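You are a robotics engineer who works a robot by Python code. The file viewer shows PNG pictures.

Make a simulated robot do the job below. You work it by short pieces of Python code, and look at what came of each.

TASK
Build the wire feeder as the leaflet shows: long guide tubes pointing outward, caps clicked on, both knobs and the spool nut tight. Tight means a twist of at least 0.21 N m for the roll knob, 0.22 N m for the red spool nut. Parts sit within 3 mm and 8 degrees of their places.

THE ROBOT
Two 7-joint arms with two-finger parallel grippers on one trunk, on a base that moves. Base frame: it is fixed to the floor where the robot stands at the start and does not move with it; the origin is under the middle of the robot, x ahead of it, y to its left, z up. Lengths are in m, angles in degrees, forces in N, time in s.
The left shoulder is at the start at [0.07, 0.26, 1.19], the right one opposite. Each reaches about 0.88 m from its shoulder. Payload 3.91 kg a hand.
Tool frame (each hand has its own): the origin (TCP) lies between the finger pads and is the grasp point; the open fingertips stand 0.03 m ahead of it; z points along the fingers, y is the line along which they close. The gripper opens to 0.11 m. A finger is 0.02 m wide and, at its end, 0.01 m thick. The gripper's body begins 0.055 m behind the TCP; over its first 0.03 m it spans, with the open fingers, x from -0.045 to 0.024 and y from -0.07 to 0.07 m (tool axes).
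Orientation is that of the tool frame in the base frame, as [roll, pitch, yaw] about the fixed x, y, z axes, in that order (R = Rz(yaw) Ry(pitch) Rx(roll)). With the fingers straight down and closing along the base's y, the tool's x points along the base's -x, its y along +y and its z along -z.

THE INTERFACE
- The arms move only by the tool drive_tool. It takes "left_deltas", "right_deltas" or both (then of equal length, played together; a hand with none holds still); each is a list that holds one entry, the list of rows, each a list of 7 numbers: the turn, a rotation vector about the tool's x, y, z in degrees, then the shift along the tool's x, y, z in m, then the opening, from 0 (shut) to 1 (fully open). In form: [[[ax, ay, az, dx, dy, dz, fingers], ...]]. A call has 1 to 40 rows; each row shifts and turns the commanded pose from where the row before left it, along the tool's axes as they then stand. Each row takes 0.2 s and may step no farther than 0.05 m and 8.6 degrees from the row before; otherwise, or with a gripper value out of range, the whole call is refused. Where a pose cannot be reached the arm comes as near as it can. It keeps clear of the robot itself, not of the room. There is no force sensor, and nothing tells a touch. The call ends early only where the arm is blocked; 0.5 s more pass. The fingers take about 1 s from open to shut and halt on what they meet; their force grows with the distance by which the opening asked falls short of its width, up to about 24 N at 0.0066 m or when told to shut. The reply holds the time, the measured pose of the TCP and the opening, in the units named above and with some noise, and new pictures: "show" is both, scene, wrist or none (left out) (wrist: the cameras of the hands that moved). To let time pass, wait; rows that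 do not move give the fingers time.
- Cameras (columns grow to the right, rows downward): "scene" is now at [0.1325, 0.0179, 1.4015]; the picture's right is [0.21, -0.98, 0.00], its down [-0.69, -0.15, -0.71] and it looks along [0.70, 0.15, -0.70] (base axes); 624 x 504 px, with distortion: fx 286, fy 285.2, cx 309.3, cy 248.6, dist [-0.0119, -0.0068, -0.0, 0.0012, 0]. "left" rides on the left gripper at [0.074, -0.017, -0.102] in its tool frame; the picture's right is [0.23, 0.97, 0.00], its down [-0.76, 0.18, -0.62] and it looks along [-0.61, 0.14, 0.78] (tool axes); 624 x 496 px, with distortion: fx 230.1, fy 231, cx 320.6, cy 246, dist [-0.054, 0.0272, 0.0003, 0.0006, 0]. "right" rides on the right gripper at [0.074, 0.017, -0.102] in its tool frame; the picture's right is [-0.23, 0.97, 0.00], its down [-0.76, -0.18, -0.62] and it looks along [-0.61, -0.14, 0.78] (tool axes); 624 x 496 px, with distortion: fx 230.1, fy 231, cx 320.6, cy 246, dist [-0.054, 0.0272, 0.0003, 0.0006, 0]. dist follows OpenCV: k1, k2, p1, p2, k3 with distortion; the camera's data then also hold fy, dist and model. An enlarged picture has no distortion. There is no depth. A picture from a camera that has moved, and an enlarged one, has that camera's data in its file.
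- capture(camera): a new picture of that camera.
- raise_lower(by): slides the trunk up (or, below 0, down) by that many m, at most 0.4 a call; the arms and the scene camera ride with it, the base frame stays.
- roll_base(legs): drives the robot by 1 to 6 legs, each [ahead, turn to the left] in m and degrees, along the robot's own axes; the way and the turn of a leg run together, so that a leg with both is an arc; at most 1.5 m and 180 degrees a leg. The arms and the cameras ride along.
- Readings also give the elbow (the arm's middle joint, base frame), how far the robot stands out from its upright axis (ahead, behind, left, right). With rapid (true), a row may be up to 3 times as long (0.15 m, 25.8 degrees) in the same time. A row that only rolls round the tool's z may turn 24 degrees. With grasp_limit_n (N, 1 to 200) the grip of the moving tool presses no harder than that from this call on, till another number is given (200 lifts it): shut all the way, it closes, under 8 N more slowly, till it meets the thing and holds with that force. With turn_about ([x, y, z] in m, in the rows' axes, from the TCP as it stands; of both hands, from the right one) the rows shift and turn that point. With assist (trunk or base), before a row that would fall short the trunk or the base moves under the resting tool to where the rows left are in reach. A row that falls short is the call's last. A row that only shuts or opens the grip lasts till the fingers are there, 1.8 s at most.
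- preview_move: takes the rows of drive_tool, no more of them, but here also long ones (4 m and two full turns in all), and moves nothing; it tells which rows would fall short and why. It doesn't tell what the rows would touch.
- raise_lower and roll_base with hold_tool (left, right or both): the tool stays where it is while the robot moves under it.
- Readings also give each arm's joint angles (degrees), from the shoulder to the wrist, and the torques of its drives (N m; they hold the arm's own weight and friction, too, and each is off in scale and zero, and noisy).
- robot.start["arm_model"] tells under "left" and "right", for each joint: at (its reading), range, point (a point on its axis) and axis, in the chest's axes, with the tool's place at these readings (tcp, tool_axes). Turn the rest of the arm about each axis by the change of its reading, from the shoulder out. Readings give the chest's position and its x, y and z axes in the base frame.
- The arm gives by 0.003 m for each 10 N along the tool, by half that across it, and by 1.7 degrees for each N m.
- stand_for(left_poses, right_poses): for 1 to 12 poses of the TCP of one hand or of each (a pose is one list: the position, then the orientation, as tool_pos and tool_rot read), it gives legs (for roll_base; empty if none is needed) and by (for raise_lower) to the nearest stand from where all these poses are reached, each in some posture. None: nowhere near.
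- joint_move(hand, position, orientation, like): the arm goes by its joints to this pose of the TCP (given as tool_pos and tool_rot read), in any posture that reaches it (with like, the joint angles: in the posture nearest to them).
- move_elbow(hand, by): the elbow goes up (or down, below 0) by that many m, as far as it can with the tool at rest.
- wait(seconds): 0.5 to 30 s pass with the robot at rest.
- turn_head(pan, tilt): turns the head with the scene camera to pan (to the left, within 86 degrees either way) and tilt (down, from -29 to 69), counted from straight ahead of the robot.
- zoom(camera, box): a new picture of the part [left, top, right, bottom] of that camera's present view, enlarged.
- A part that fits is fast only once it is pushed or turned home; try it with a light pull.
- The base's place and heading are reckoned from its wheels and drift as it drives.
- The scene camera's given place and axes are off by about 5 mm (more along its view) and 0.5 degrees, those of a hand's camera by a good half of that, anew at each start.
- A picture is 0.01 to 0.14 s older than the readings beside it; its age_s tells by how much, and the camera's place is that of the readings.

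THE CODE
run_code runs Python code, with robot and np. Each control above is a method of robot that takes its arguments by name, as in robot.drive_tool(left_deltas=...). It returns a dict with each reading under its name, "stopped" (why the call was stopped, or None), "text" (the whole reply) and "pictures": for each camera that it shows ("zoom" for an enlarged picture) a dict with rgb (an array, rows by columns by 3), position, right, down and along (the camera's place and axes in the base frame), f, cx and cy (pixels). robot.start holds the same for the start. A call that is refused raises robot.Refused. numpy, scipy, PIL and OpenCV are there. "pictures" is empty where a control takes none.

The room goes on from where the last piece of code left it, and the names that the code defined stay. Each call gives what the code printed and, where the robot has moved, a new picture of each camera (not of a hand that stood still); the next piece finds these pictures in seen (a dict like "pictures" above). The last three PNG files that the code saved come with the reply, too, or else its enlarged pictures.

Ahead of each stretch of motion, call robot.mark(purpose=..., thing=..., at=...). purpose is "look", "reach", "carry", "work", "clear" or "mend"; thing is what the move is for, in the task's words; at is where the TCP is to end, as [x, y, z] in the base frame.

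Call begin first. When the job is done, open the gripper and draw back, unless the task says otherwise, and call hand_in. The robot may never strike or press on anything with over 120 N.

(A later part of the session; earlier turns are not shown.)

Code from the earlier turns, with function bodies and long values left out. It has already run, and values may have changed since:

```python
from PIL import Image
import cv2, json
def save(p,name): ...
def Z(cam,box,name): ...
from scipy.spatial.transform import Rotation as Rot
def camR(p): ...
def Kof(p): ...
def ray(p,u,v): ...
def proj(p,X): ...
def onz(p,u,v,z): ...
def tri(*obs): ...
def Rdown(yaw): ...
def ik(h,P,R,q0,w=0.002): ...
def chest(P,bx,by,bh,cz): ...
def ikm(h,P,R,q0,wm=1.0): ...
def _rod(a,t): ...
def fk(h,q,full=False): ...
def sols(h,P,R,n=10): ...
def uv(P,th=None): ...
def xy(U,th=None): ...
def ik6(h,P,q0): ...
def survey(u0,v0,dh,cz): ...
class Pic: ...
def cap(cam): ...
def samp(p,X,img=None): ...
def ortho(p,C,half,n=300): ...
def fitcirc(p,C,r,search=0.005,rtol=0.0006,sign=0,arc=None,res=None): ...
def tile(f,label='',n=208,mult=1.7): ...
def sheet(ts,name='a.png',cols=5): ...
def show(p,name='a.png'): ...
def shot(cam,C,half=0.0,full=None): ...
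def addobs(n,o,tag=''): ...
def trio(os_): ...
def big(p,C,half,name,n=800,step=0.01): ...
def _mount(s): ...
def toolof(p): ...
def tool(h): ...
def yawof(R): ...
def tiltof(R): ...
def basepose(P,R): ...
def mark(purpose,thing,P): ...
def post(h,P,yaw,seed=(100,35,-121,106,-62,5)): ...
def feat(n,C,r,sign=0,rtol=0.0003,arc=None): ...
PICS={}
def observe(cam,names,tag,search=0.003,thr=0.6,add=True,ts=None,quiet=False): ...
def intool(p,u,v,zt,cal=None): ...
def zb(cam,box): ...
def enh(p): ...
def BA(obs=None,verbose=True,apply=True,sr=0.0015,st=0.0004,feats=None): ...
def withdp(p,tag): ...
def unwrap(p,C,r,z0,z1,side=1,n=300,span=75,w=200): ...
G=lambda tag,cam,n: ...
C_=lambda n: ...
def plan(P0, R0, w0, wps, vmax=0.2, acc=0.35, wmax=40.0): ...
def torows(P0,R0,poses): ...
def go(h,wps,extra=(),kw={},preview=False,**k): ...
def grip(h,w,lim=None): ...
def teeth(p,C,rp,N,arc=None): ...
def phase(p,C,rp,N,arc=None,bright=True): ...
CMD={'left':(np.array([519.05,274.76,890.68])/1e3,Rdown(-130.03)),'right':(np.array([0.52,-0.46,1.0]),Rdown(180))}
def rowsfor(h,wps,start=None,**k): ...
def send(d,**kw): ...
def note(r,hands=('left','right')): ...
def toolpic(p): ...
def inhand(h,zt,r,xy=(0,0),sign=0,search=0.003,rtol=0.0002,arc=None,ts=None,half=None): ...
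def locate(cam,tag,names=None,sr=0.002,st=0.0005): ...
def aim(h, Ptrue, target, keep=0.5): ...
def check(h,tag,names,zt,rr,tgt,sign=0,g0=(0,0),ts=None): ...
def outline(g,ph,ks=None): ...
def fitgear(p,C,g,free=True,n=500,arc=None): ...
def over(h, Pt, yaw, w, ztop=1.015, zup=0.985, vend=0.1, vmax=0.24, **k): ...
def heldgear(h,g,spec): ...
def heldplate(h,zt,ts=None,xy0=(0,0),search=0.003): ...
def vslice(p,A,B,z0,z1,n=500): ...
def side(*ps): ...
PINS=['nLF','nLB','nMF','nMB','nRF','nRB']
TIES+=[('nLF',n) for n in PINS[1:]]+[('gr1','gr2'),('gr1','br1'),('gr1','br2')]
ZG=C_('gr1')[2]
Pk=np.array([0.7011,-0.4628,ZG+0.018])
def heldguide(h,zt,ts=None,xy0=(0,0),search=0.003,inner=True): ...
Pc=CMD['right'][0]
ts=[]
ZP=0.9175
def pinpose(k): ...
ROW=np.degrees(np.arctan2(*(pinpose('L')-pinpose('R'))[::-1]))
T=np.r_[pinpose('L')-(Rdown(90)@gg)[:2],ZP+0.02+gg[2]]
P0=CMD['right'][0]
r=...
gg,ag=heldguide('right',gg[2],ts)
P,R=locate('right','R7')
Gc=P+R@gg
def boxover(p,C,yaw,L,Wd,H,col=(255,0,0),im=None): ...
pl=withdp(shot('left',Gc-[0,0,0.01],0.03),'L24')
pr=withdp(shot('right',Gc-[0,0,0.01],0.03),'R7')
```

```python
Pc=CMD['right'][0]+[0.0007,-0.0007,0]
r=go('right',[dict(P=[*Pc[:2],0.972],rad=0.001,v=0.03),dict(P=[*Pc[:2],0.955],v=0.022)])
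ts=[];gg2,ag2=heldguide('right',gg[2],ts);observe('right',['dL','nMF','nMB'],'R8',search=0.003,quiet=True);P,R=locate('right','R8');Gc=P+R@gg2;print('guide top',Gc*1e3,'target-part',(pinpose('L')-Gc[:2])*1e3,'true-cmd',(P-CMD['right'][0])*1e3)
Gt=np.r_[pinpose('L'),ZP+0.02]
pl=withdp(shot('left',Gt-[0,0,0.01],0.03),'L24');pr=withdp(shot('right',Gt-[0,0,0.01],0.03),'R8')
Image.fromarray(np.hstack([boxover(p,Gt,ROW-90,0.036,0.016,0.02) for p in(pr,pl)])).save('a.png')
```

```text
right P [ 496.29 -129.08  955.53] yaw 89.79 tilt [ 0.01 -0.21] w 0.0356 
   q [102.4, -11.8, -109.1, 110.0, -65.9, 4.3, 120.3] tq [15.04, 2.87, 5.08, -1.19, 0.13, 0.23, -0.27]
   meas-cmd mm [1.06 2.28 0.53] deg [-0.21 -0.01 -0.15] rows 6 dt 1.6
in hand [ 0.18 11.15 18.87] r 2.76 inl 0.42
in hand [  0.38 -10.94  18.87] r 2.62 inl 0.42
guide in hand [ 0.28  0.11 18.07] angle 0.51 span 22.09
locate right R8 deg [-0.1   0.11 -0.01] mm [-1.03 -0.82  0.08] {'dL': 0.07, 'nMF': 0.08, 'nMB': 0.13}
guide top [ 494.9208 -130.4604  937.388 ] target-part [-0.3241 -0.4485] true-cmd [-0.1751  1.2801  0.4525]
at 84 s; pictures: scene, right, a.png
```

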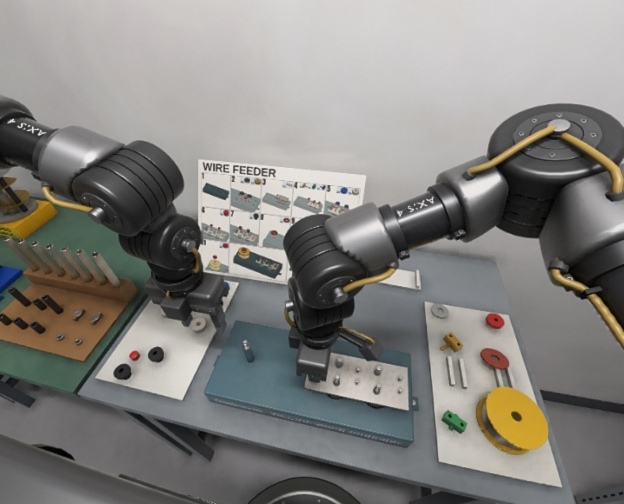

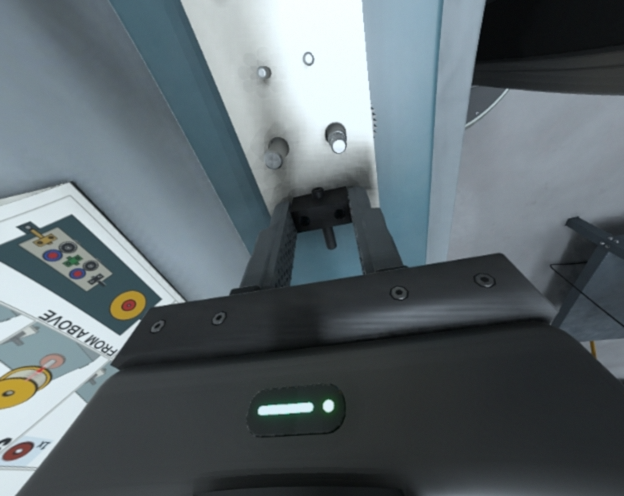

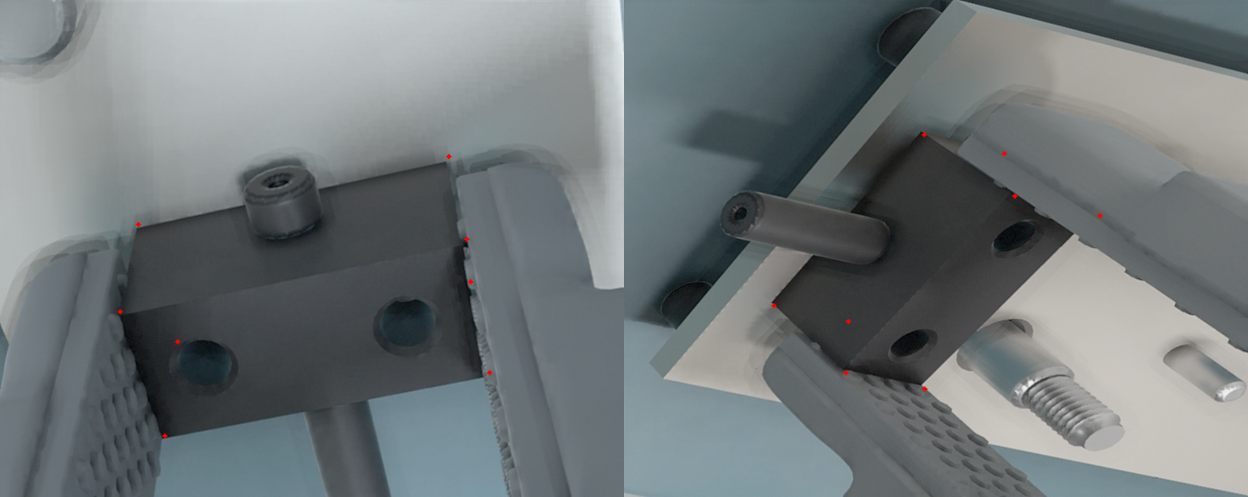

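```python
mark('clear','black guide',CMD['right'][0]+[0,0,0.04])
r=grip('right',0.048)
d=C_('gr1')-C_('gr2');ya=np.degrees(np.arctan2(d[1],d[0]))+90;Pk=np.r_[(C_('gr1')+C_('gr2'))[:2]/2,ZG+0.018];print(Pk,ya)
P0=CMD['right'][0]
wps=[dict(P=[*P0[:2],0.995],rad=0.018,v=0.14),dict(P=[*Pk[:2],0.99],yaw=ya,rad=0.06),dict(P=Pk+[0,0,0.03],v=0.1)]
go('right',wps,preview=True,vmax=0.22)
mark('reach','green guide',Pk)
r=go('right',wps,vmax=0.22)
ts=[];P,R=tool('right');gg,ag=heldguide('right',P[2]-ZG,ts);sheet(ts,'a.png');show(shot('right',[*Pk[:2],ZG],0.04),'b.png')
```

```text
right P [ 496.49 -128.77  955.39] yaw 89.78 tilt [ 0.02 -0.24] w 0.0474 
   q [102.4, -11.8, -109.1, 110.0, -65.9, 4.3, 120.3] tq [14.93, 3.22, 5.06, -1.27, 0.0, 0.43, -0.28]
   meas-cmd mm [1.25 2.59 0.39] deg [-0.24 -0.02 -0.15] rows 1 dt 0.5
[ 0.4712 -0.3922  0.8965] 152.52045810864547
16 every row is in reach
right P [ 470.99 -392.97  925.03] yaw 152.16 tilt [ 0.02 -0.06] w 0.0474 
   q [107.1, 23.2, -131.6, 141.3, -55.0, -15.0, 44.8] tq [14.98, -0.48, 2.69, 1.25, -0.07, 0.29, -0.26]
   meas-cmd mm [-0.23 -0.73 -1.51] deg [-0.06 -0.02 -0.36] rows 16 dt 3.8
in hand [ 0.68 10.32 47.29] r 2.81 inl 0.89
in hand [  0.49 -11.44  47.29] r 2.79 inl 1.00
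guide in hand [ 0.59 -0.56 46.49] angle -0.52 span 21.75
at 88 s; pictures: scene, right, a.png, b.png
```

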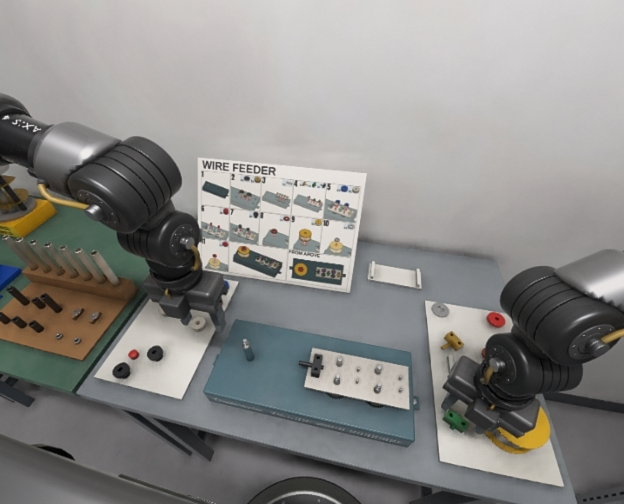

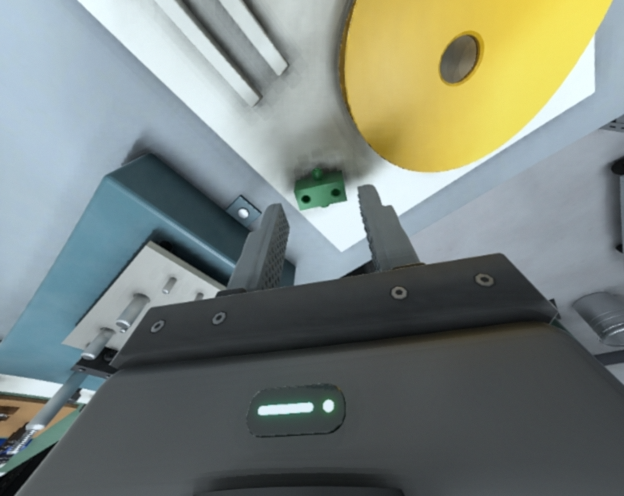

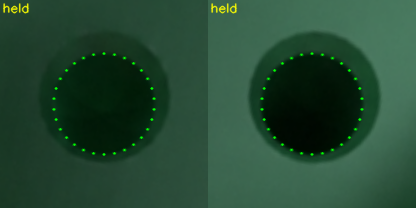

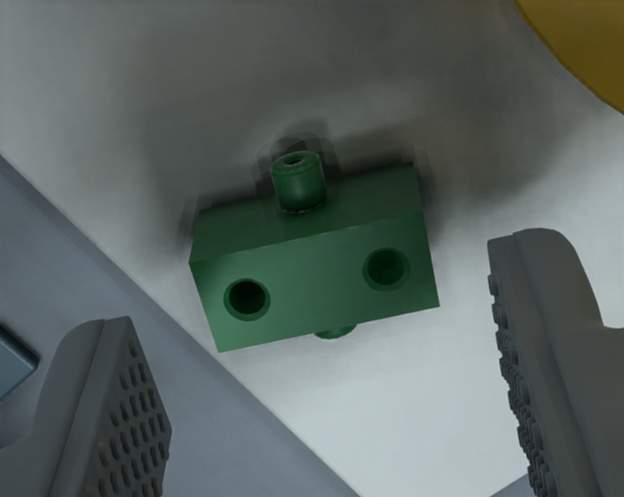

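```python
PICS['R9','right','spool']=shot('right',[0.487,-0.488,0.90],0.03)
def guide_z(h,zt,ts=None,inner=True):
    gs=[inhand(h,zt+(0.0008 if inner else 0),0.0028 if inner else 0.0036,(0,s*0.011),sign=1 if inner else 0,rtol=0.0001,ts=ts)[0] for s in(1,-1)]
    z=(0.102+zt)*0.022/np.linalg.norm(gs[0]-gs[1])-0.102;print('zt by reading %.2f by span %.2f'%(zt*1e3,z*1e3));return (z+zt)/2
Pc=CMD['right'][0]
r=go('right',[dict(P=[*Pc[:2],Pk[2]],v=0.05)])
ts=[];P,R=tool('right');gg,ag=heldguide('right',P[2]-ZG);assert np.abs(gg[:2]).max()<0.0025
r=grip('right',0,15);assert 0.032<r['right_width']<0.038
P,R=tool('right');gg,ag=heldguide('right',guide_z('right',P[2]-ZG),ts)
T=np.r_[pinpose('M')-(Rdown(90)@gg)[:2],ZP+0.02+gg[2]]
mark('carry','green guide',T)
P0=CMD['right'][0]
r=go('right',[dict(P=[*P0[:2],1.0],rad=0.04,v=0.14),dict(P=[*T[:2],1.0],yaw=ROW+ag,rad=0.02),dict(P=T+[0,0,0.02],v=0.08)],vmax=0.22)
gg,ag=heldguide('right',gg[2],ts);observe('right',['dL','dR','nRF','nRB'],'R10',search=0.003,ts=ts);sheet(ts,'a.png',8)
P,R=locate('right','R10');Gc=P+R@gg;print('guide top',Gc*1e3,'target-part',(pinpose('M')-Gc[:2])*1e3,'true-cmd',(P-CMD['right'][0])*1e3,'yaw',yawof(R)-ag)
observe('left',['sp','knob1','knob2','rollBh','dL'],'L25',search=0.003,quiet=True);locate('left','L25')
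pl=withdp(shot('left',Gc-[0,0,0.01],0.03),'L25');pr=withdp(shot('right',Gc-[0,0,0.01],0.03),'R10')
Image.fromarray(np.hstack([boxover(p,Gc,yawof(R)-ag-90,0.036,0.016,0.02) for p in(pr,pl)])).save('b.png')
```

```text
right P [ 470.36 -391.19  896.6 ] yaw 152.15 tilt [ 0. -0.] w 0.0474 
   q [100.0, 24.3, -129.3, 138.5, -58.5, -18.6, 42.9] tq [14.3, 1.01, 2.93, 1.44, -0.09, 0.31, -0.25]
   meas-cmd mm [-0.86  1.04  0.06] deg [-0.   -0.   -0.37] rows 4 dt 1.2
in hand [ 1.01 10.9  18.86] r 2.83 inl 0.88
in hand [  0.83 -11.    18.86] r 2.82 inl 1.00
guide in hand [ 0.92 -0.05 18.06] angle -0.46 span 21.89
right P [ 469.39 -392.42  897.03] yaw 152.56 tilt [-0.17 -0.05] w 0.0352 
   q [99.9, 24.3, -129.3, 138.6, -58.5, -18.7, 42.6] tq [14.9, 0.79, 2.93, 1.08, -0.04, 0.5, -0.27]
   meas-cmd mm [-1.83 -0.19  0.49] deg [-0.05  0.17  0.04] rows 1 dt 1.1
in hand [ 0.36 10.98 19.29] r 2.85 inl 0.89
in hand [  0.33 -11.03  19.29] r 2.84 inl 0.93
zt by reading 18.49 by span 18.41
in hand [ 0.38 10.98 19.25] r 2.85 inl 0.89
in hand [  0.35 -11.02  19.25] r 2.84 inl 0.92
guide in hand [ 0.37 -0.02 18.45] angle -0.09 span 22.00
right P [ 493.95 -205.27  975.2 ] yaw 89.81 tilt [ 0.19 -0.12] w 0.0352 
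   q [118.1, -6.9, -124.1, 124.1, -44.7, 4.6, 123.8] tq [15.04, 4.55, 3.08, -1.37, -0.11, 0.31, -0.22]
   meas-cmd mm [-0.89  1.23 -0.75] deg [-0.12 -0.19 -0.25] rows 16 dt 3.7
in hand [ 0.38 10.98 19.25] r 2.83 inl 0.99
in hand [  0.34 -11.01  19.25] r 2.84 inl 0.99
guide in hand [ 0.36 -0.01 18.45] angle -0.10 span 21.99
dL right [ 476.04 -171.23  943.4 ] d [-1.35 -0.61] r 2.81 inl 0.36 X
dR right [ 476.06 -242.98  943.45] d [-1.46 -0.32] r 2.99 inl 1.00 
nRF right [ 482.31 -282.94  929.02] d [-1.6  -0.03] r 1.37 inl 0.79 
nRB right [ 504.21 -282.9   929.  ] d [-1.84 -0.01] r 1.43 inl 0.75 
locate right R10 deg [ 0.   -0.18  0.02] mm [1.11 0.07 0.74] {'dR': 0.07, 'nRF': 0.01, 'nRB': 0.13}
guide top [ 495.4815 -205.5873  957.5373] target-part [-0.6223 -1.2728] true-cmd [0.5137 1.3047 0.036 ] yaw 89.92543498029066
locate left L25 deg [-0.01 -0.06  0.01] mm [ 0.42 -0.18  0.36] {'sp': 0.02, 'knob1': 0.01, 'knob2': 0.01, 'rollBh': 0.02}
at 94 s; pictures: scene, right, a.png, b.png
```

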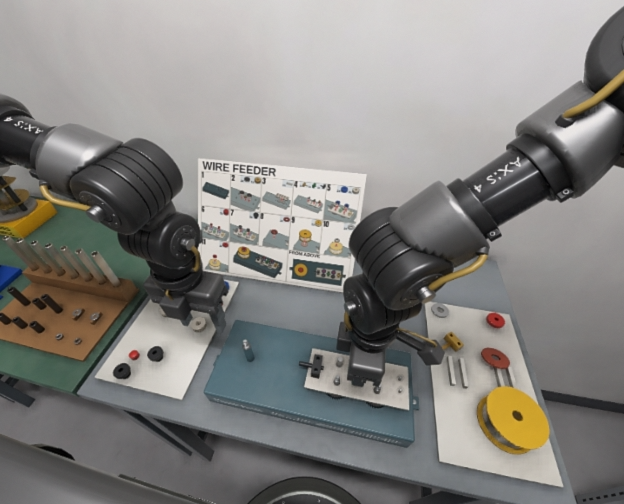

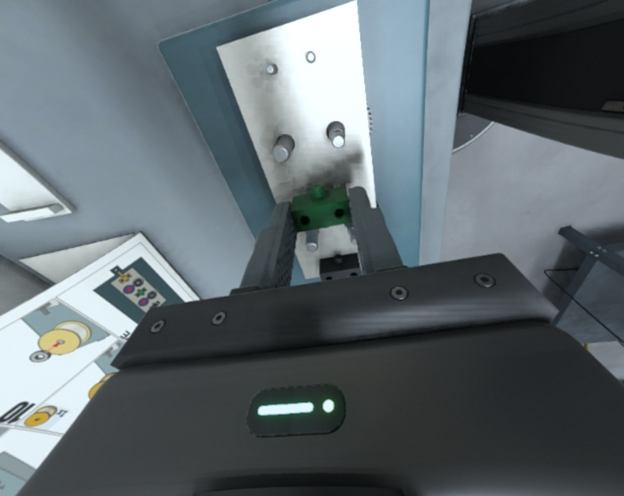

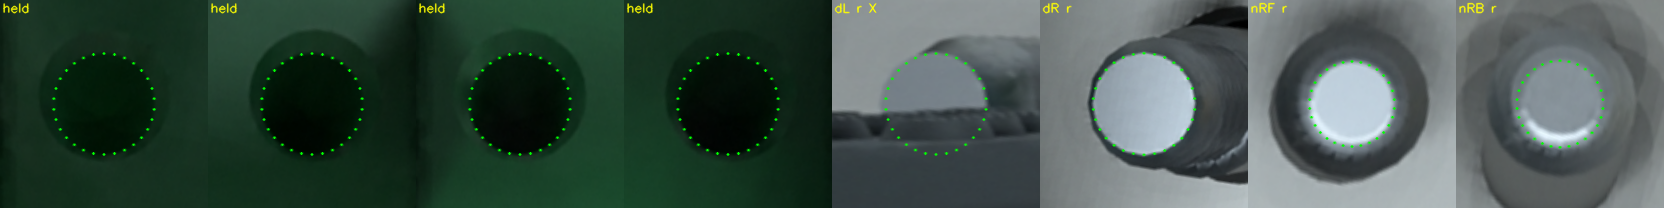

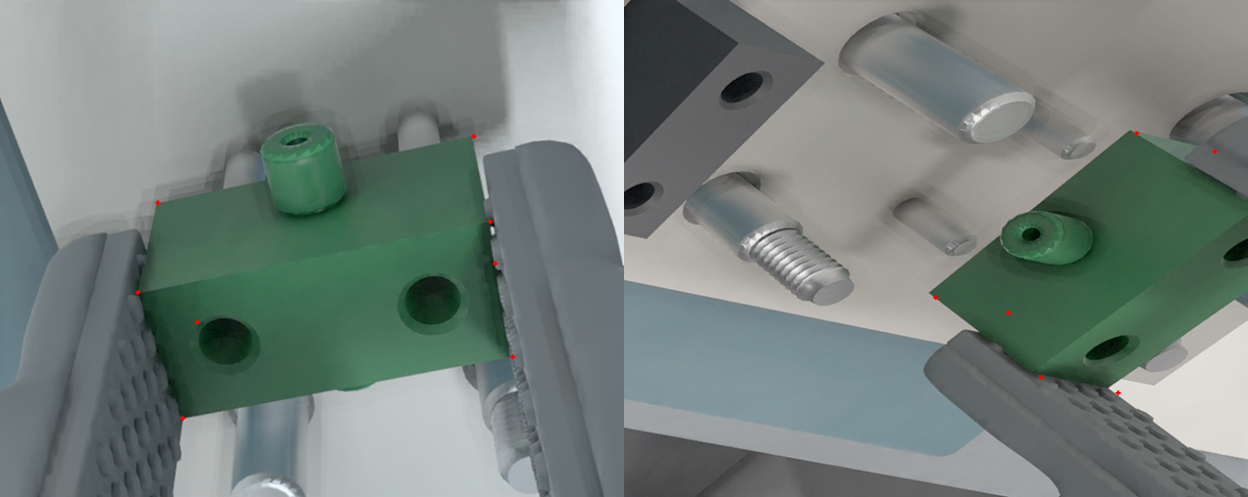

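```python
Pc=CMD['right'][0]+[-0.00045,-0.0011,0]
r=go('right',[dict(P=[*Pc[:2],0.971],rad=0.001,v=0.03),dict(P=[*Pc[:2],0.9554],v=0.022)])
observe('right',['dR','nRF','nRB'],'R11',search=0.003,quiet=True);P,R=locate('right','R11');gg2,ag2=heldguide('right',gg[2],inner=False);Gc=P+R@gg2;print('guide top',Gc*1e3,'target-part',(pinpose('M')-Gc[:2])*1e3,'true-cmd',(P-CMD['right'][0])*1e3)
Gt=np.r_[pinpose('M'),ZP+0.02]
pl=withdp(shot('left',Gt-[0,0,0.01],0.03),'L25');pr=withdp(shot('right',Gt-[0,0,0.01],0.03),'R11')
Image.fromarray(np.hstack([boxover(p,Gt,ROW-90,0.036,0.016,0.02) for p in(pr,pl)])).save('a.png')
```

```text
right P [ 495.35 -205.96  955.75] yaw 89.91 tilt [0.2  0.07] w 0.0352 
   q [115.6, -7.7, -126.3, 123.4, -44.0, 2.0, 123.0] tq [14.97, 5.02, 2.72, -1.49, -0.51, 0.4, -0.31]
   meas-cmd mm [0.96 1.64 0.35] deg [ 0.07 -0.2  -0.15] rows 5 dt 1.5
locate right R11 deg [-0.08  0.03 -0.02] mm [-0.28 -0.67  0.11] {'dR': 0.02, 'nRF': 0.02, 'nRB': 0.03}
in hand [ 0.19 10.89 18.45] r 3.48 inl 0.50
in hand [  0.33 -11.05  18.45] r 3.66 inl 0.69
guide in hand [ 0.26 -0.08 18.45] angle 0.37 span 21.94
guide top [ 495.1678 -207.0422  937.2937] target-part [-0.3086  0.1821] true-cmd [0.6462 0.8192 0.3457]
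at 95 s; pictures: scene, right, a.png
```

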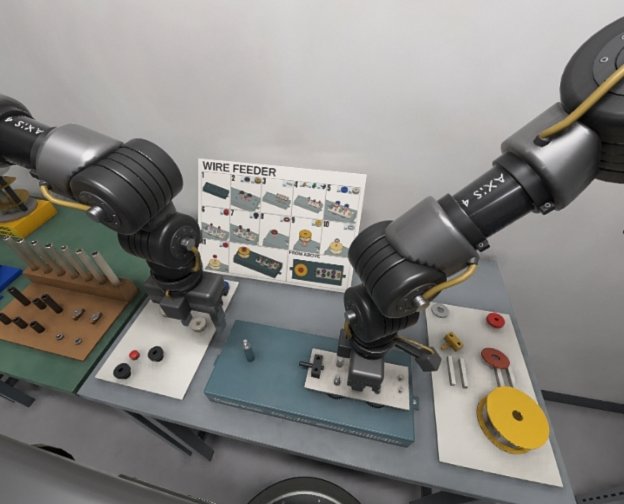

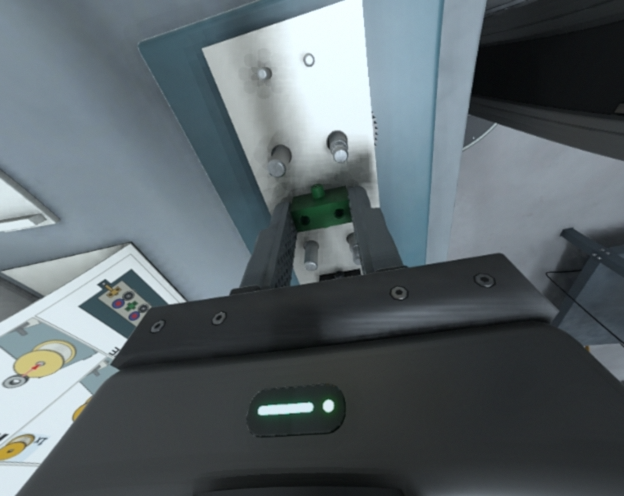

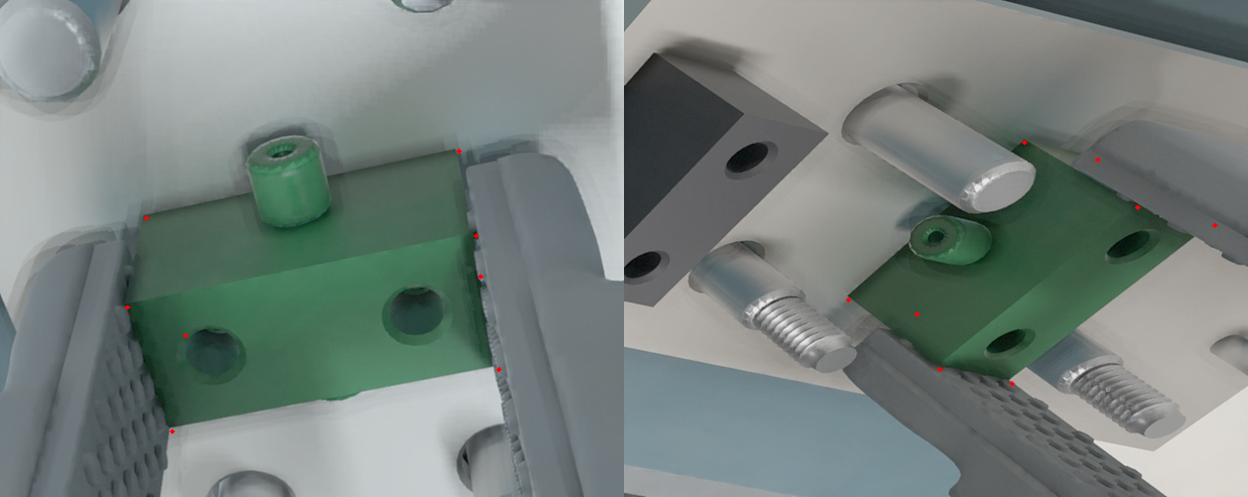

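```python
mark('clear','green guide',CMD['right'][0]+[0,0,0.04])
r=grip('right',0.047)
d=C_('br1')-C_('br2');ya=np.degrees(np.arctan2(d[1],d[0]))+90;Pk=np.r_[(C_('br1')+C_('br2'))[:2]/2,ZG+0.0185];print(Pk,ya)
P0=CMD['right'][0]
wps=[dict(P=[*P0[:2],0.995],rad=0.018,v=0.14),dict(P=[*Pk[:2],0.985],yaw=ya,rad=0.06),dict(P=Pk+[0,0,0.03],v=0.1)]
mark('reach','brass guide',Pk)
r=go('right',wps,vmax=0.22)
ts=[];P,R=tool('right');gg,ag=heldguide('right',P[2]-ZG,ts,inner=False);sheet(ts,'a.png');show(shot('right',[*Pk[:2],ZG],0.04),'b.png')
observe('right',['br1','br2'],'R12',search=0.003);PICS['R12','right','disc']=shot('right',[0.612,-0.495,0.865],0.04)
```

```text
right P [ 494.36 -208.02  955.52] yaw 89.80 tilt [-0.1  -0.12] w 0.0466 
   q [115.5, -7.7, -126.3, 123.2, -44.0, 2.2, 122.8] tq [14.54, 4.01, 3.2, -1.08, -0.17, 0.49, -0.27]
   meas-cmd mm [-0.03 -0.42  0.12] deg [-0.12  0.1  -0.25] rows 1 dt 0.9
[ 0.6357 -0.4123  0.897 ] 128.11877508596143
right P [ 633.72 -412.58  928.02] yaw 128.08 tilt [ 0.19 -0.15] w 0.0466 
   q [104.0, 28.1, -125.0, 107.3, -59.6, 3.6, 37.7] tq [19.07, 0.53, 4.59, -0.82, -0.05, 0.37, -0.19]
   meas-cmd mm [-2.02 -0.31  0.98] deg [-0.15 -0.19 -0.03] rows 13 dt 3.0
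in hand [ 0.67 10.02 49.48] r 3.61 inl 1.00
in hand [  0.64 -11.99  49.48] r 3.62 inl 1.00
guide in hand [ 0.66 -0.99 49.48] angle -0.08 span 22.01
br1 right [ 643.75 -405.83  878.54] d [-0.67 -0.38] r 3.62 inl 1.00 
br2 right [ 626.46 -419.42  878.52] d [-0.6  -0.34] r 3.60 inl 1.00
at 99 s; pictures: scene, right, a.png, b.png
```

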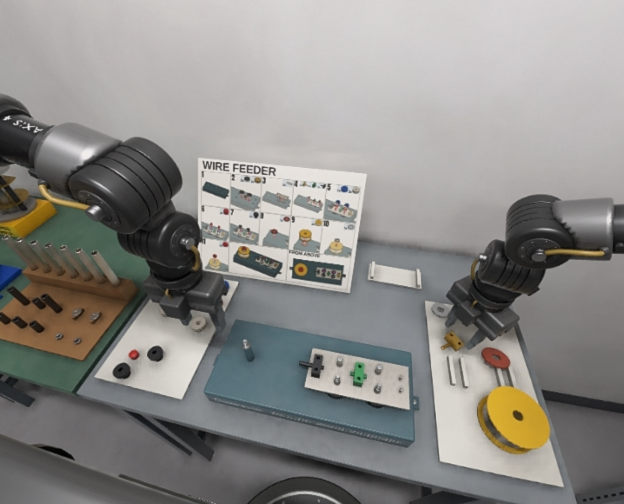

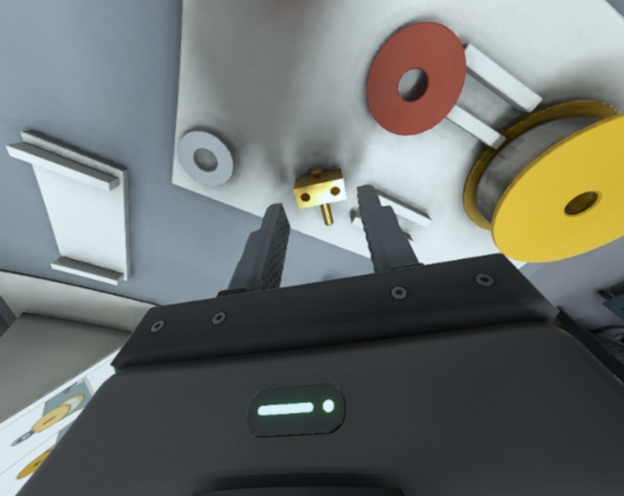

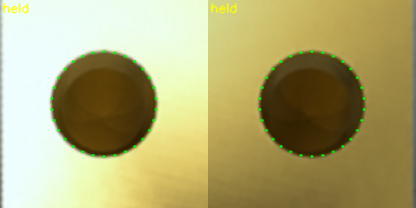

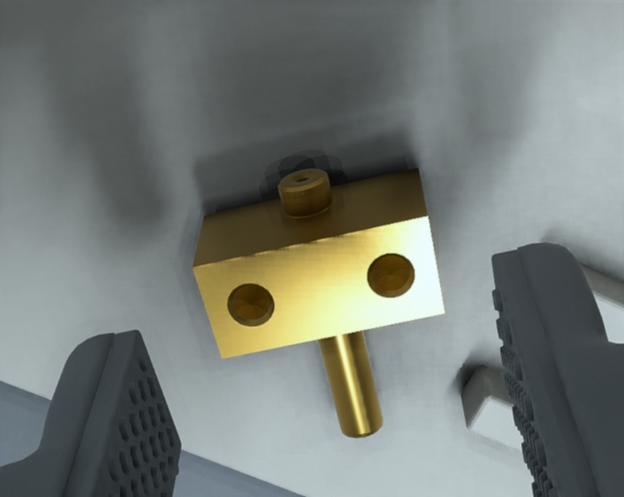

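```python
for n,C,hf in(('washer',[0.714,-0.391,0.863],0.025),('spool',[0.487,-0.488,0.90],0.06)): PICS['R12','right',n]=shot('right',C,hf)
Pc=CMD['right'][0]+0.6*(R@np.r_[gg[:2],0])
r=go('right',[dict(P=[*Pc[:2],Pk[2]],v=0.05)])
ts=[];P,R=tool('right');gg,ag=heldguide('right',P[2]-ZG,inner=False);assert np.abs(gg[:2]).max()<0.0025
r=grip('right',0,15);assert 0.032<r['right_width']<0.038
P,R=tool('right');gg,ag=heldguide('right',guide_z('right',P[2]-ZG,inner=False),ts,inner=False)
T=np.r_[pinpose('R')-(Rdown(270)@gg)[:2],ZP+0.02+gg[2]]
mark('carry','brass guide',T)
P0=CMD['right'][0]
r=go('right',[dict(P=[*P0[:2],0.93],rad=0.012,v=0.12),dict(P=[0.61,-0.39,0.995],yaw=175,rad=0.035),dict(P=[*T[:2],0.995],yaw=ROW+180+ag,rad=0.015),dict(P=T+[0,0,0.02],v=0.08)],vmax=0.2,wmax=41)
gg,ag=heldguide('right',gg[2],ts,inner=False);observe('right',['dL','dR','iR'],'R13',search=0.003,ts=ts);sheet(ts,'a.png',8)
P,R=locate('right','R13');Gc=P+R@gg;print('guide top',Gc*1e3,'target-part',(pinpose('R')-Gc[:2])*1e3,'true-cmd',(P-CMD['right'][0])*1e3,'yaw',yawof(R)-ag)
observe('scene',['sp','knob1','knob2','dL'],'S7',search=0.002,quiet=True);locate('scene','S7')
pl=withdp(shot('scene',Gc-[0,0,0.01],0.03),'S7');pr=withdp(shot('right',Gc-[0,0,0.01],0.03),'R13')
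Image.fromarray(np.hstack([boxover(p,Gc,yawof(R)-ag-90,0.036,0.016,0.02)[:497] for p in(pr,pl)])).save('b.png')
```

```text
right P [ 635.79 -413.29  897.94] yaw 128.04 tilt [ 0.23 -0.11] w 0.0466 
   q [100.2, 27.5, -125.7, 104.9, -57.9, 1.1, 36.2] tq [18.43, 0.92, 4.88, -1.16, 0.03, 0.3, -0.28]
   meas-cmd mm [-0.67 -1.09  0.9 ] deg [-0.11 -0.23 -0.07] rows 4 dt 1.4
in hand [-0.27 10.62 19.4 ] r 3.67 inl 0.88
in hand [ -0.31 -11.37  19.4 ] r 3.68 inl 0.78
guide in hand [-0.29 -0.37 19.4 ] angle -0.10 span 21.99
right P [ 636.02 -413.18  897.65] yaw 128.04 tilt [ 0.22 -0.11] w 0.0359 
   q [100.2, 27.5, -125.7, 104.7, -57.9, 1.1, 36.1] tq [18.79, -0.2, 4.76, -0.65, -0.12, 0.33, -0.15]
   meas-cmd mm [-0.43 -0.97  0.61] deg [-0.11 -0.22 -0.07] rows 1 dt 0.9
in hand [-0.27 10.92 19.11] r 3.67 inl 0.90
in hand [ -0.3  -11.07  19.11] r 3.67 inl 0.83
zt by reading 19.11 by span 19.15
in hand [-0.28 10.92 19.13] r 3.67 inl 0.89
in hand [ -0.31 -11.07  19.13] r 3.67 inl 0.82
guide in hand [-0.3  -0.07 19.13] angle -0.09 span 22.00
right P [ 493.33 -282.35  975.63] yaw -90.28 tilt [-0.13  0.01] w 0.0359 
   q [111.6, 8.1, -119.1, 132.6, -56.8, -0.3, -61.6] tq [15.21, 1.74, 3.88, -0.81, -0.17, 0.46, -0.23]
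   meas-cmd mm [-1.73  0.25 -1.  ] deg [ 0.01  0.13 -0.34] rows 23 dt 5.1
in hand [-0.25 10.95 19.13] r 3.66 inl 0.96
in hand [ -0.29 -11.1   19.13] r 3.67 inl 0.89
guide in hand [-0.27 -0.08 19.13] angle -0.09 span 22.06
dR right [ 475.95 -242.65  943.45] d [-1.57  0.01] r 2.97 inl 0.99 
iR right [ 509.64 -242.62  940.48] d [-1.79 -0.1 ] r 3.37 inl 0.74 
locate right R13 deg [ 0.01 -0.15  0.06] mm [1.26 0.08 0.23] {'dR': 0.06, 'iR': 0.15}
guide top [ 494.8638 -282.5392  956.6717] target-part [ 0.1171 -0.3619] true-cmd [-0.1202  0.3302 -0.8282] yaw -90.12648202321024
locate scene S7 deg [ 0.01 -0.    0.01] mm [-0.02 -0.14 -0.05] {'sp': 0.07, 'knob1': 0.02, 'knob2': 0.02, 'dL': 0.04}
at 107 s; pictures: scene, right, a.png, b.png
```

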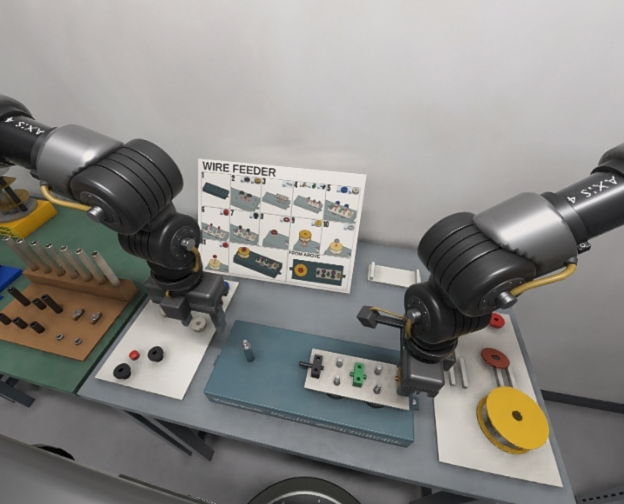

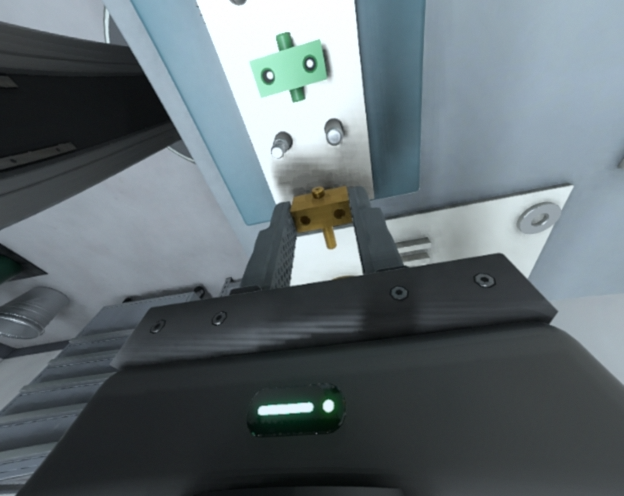

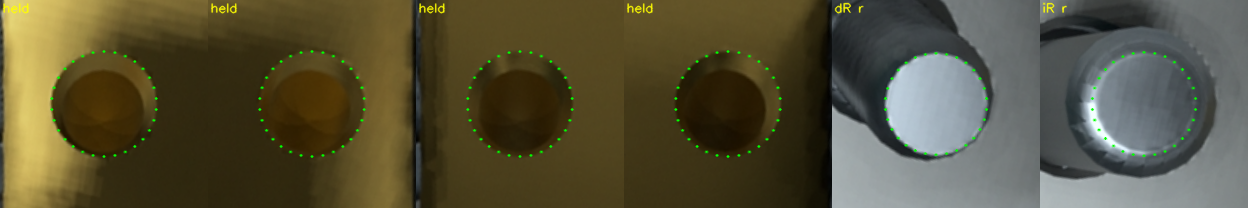

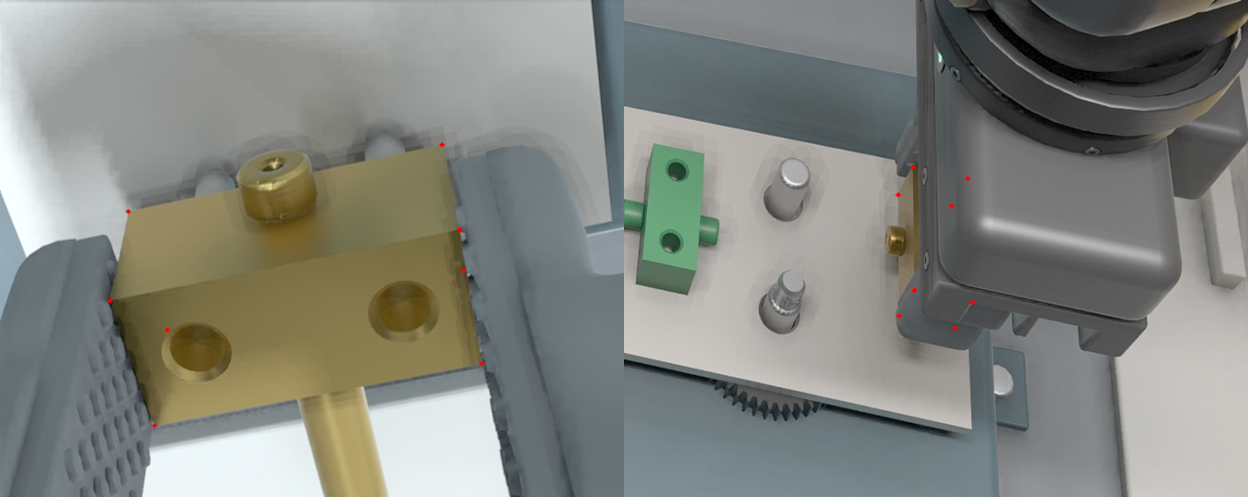

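```python
Pc=CMD['right'][0]+[0.0,-0.0004,0];yw=yawof(CMD['right'][1])+0.15
r=go('right',[dict(P=[*Pc[:2],0.972],yaw=yw,rad=0.001,v=0.03),dict(P=[*Pc[:2],0.9562],v=0.022)])
observe('right',['dR','iR'],'R14',search=0.003,quiet=True);P,R=locate('right','R14');gg2,ag2=heldguide('right',gg[2],inner=False);Gc=P+R@gg2;print('guide top',Gc*1e3,'target-part',(pinpose('R')-Gc[:2])*1e3,'true-cmd',(P-CMD['right'][0])*1e3)
Gt=np.r_[pinpose('R'),ZP+0.02]
pl=withdp(shot('scene',Gt-[0,0,0.01],0.03),'S7');pr=withdp(shot('right',Gt-[0,0,0.01],0.03),'R14')
Image.fromarray(np.hstack([boxover(p,Gt,ROW-90,0.036,0.016,0.02)[:497] for p in(pr,pl)])).save('a.png')
```

```text
right P [ 495.08 -282.41  957.28] yaw -90.28 tilt [-0.18 -0.02] w 0.0359 
   q [108.7, 7.7, -120.6, 131.5, -56.9, -3.2, -62.5] tq [15.9, 1.6, 3.91, -0.37, -0.07, 0.34, -0.31]
   meas-cmd mm [0.02 0.59 1.08] deg [-0.02  0.18 -0.49] rows 5 dt 1.3
locate right R14 deg [-0.03 -0.05  0.02] mm [ 0.48 -0.25 -0.07] {'dR': 0.02}
in hand [-0.25 10.95 19.13] r 3.67 inl 0.96
in hand [ -0.28 -11.11  19.13] r 3.68 inl 0.83
guide in hand [-0.27 -0.08 19.13] angle -0.09 span 22.06
guide top [ 495.5571 -282.9959  938.0956] target-part [-0.5762  0.0948] true-cmd [0.623  0.2882 1.0261]
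at 108 s; pictures: scene, right, a.png
```

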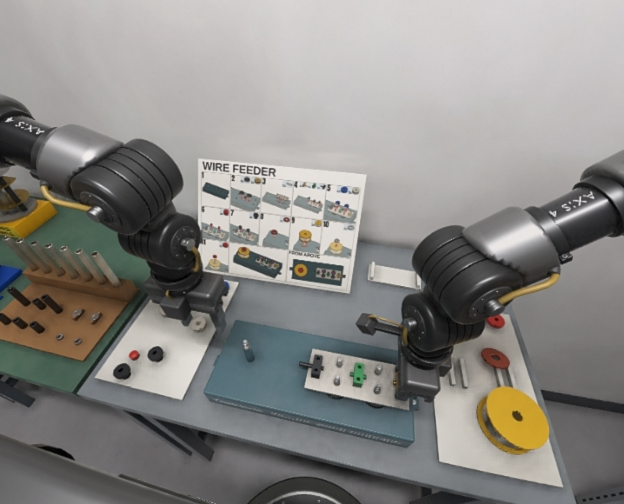

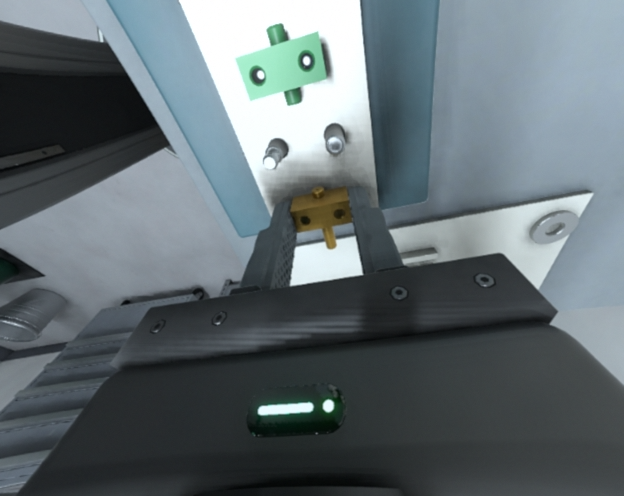

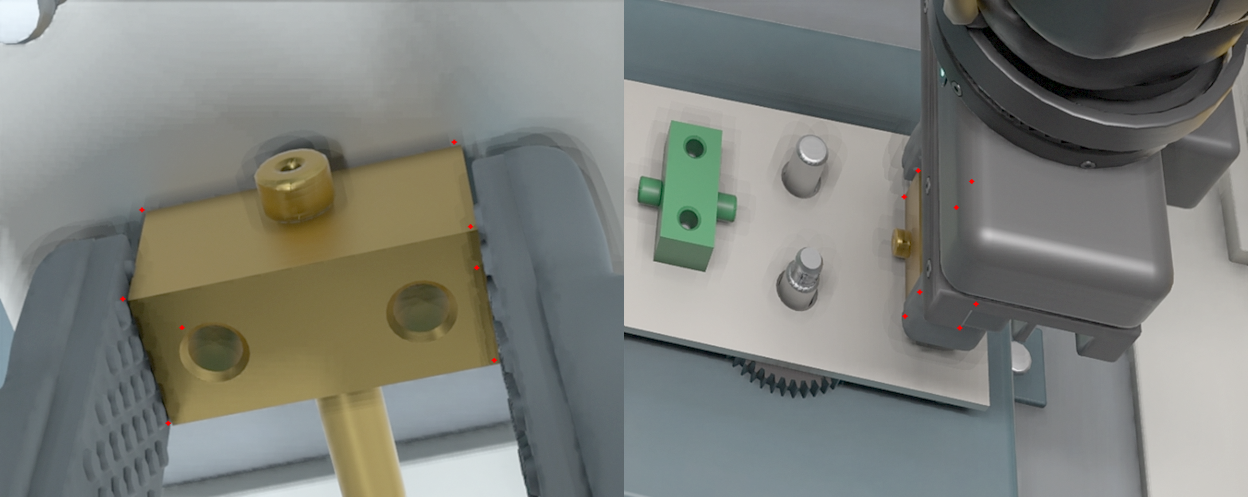

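```python
mark('clear','brass guide',[0.52,-0.46,1.0])
r=grip('right',0.047)
for k,pk in(('L','L'),('M','M'),('R','R')):
    for s in'FB': feat('g'+k+s,[*C_('n'+pk+s)[:2],ZP+0.02],0.0036,0,0.0001)
GH=['gLF','gLB','gMF','gMB','gRF','gRB'];TIES+=[('gLF',n) for n in GH[1:]]
ts=[];observe('right',['gMF','gMB','gRF','gRB','dR'],'R15',search=0.0025,ts=ts);observe('left',['gLF','gLB','gMF','gMB','dL','dR','sp','knob1','rollBh'],'L26',search=0.003,ts=ts,quiet=True);sheet(ts,'a.png',7)
P0=CMD['right'][0]
rr=rowsfor('right',[dict(P=[*P0[:2],1.0],rad=0.02,v=0.14),dict(P=[0.52,-0.46,1.0],yaw=180)],vmax=0.22)
Pk=np.r_[C_('rollBh')[:2],C_('rollBh')[2]+0.023]
rl=rowsfor('left',[dict(P=[*Pk[:2],0.99],yaw=135,w=0.046,rad=0.05),dict(P=Pk+[0,0,0.028],yaw=125,v=0.1)],vmax=0.2)
mark('reach','steel drive roll',Pk)
r=send({'left':rl,'right':rr})
ts=[];observe('left',['rollBh','rollAh','knob1'],'L27',ts=ts);observe('right',GH+['dL','dR'],'R16',search=0.003,ts=ts,quiet=True);observe('scene',GH+['dL','dR','sp','knob1'],'S8',search=0.002,ts=ts,quiet=True);sheet(ts,'b.png',7);show(shot('right',[0.494,-0.22,0.925],0.07),'c.png')
```

```text
right P [ 495.2  -282.93  956.64] yaw -89.78 tilt [-0.14 -0.  ] w 0.0466 
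   q [108.6, 7.6, -120.6, 131.5, -57.0, -3.2, -63.0] tq [15.99, 2.6, 3.84, -0.45, -0.05, 0.4, -0.2]
   meas-cmd mm [0.14 0.07 0.44] deg [-0.    0.14  0.01] rows 1 dt 0.8
gMF right [ 483.87 -207.37  937.5 ] d [ 0.02 -0.55] r 3.66 inl 1.00 
gMB right [ 505.89 -207.34  937.5 ] d [ 0.02 -0.44] r 3.67 inl 1.00 
gRF right [ 483.59 -283.33  937.5 ] d [-0.32 -0.42] r 3.67 inl 0.81 
gRB right [ 505.62 -283.28  937.5 ] d [-0.43 -0.38] r 3.66 inl 0.83 
dR right [ 477.24 -242.82  943.45] d [-0.28 -0.16] r 2.99 inl 0.92 
left P [559.62 160.5  924.24] yaw 125.05 tilt [0.13 0.19] w 0.0464 
   q [101.8, 50.2, -121.4, 122.7, -67.3, -5.6, -75.1] tq [15.88, -2.12, 5.68, -0.29, -0.08, -0.07, 0.02]
right P [ 518.65 -460.98 1000.86] yaw 179.73 tilt [-0.11  0.06] w 0.0466 
   q [116.0, 41.6, -123.6, 136.6, -65.5, 2.5, -0.6] tq [13.1, -2.66, 4.36, -0.94, -0.16, 0.36, -0.14]
   meas-cmd mm [0.31 1.52 0.94] deg [ 0.19 -0.13  0.05] rows 17 dt 3.7
   meas-cmd mm [-1.35 -0.98  0.86] deg [ 0.06  0.11 -0.27] rows 17 dt 3.7
rollBh left [558.32 159.52 872.31] d [-0.99  0.54] r 5.78 inl 0.42 X
rollAh left [578.79 252.92 872.31] d [-0.98  0.61] r 6.02 inl 0.90 
knob1 left [471.59 209.47 883.56] d [1.36 0.49] r 4.12 inl 0.47 X
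at 113 s; pictures: scene, right, left, a.png, b.png, c.png
```

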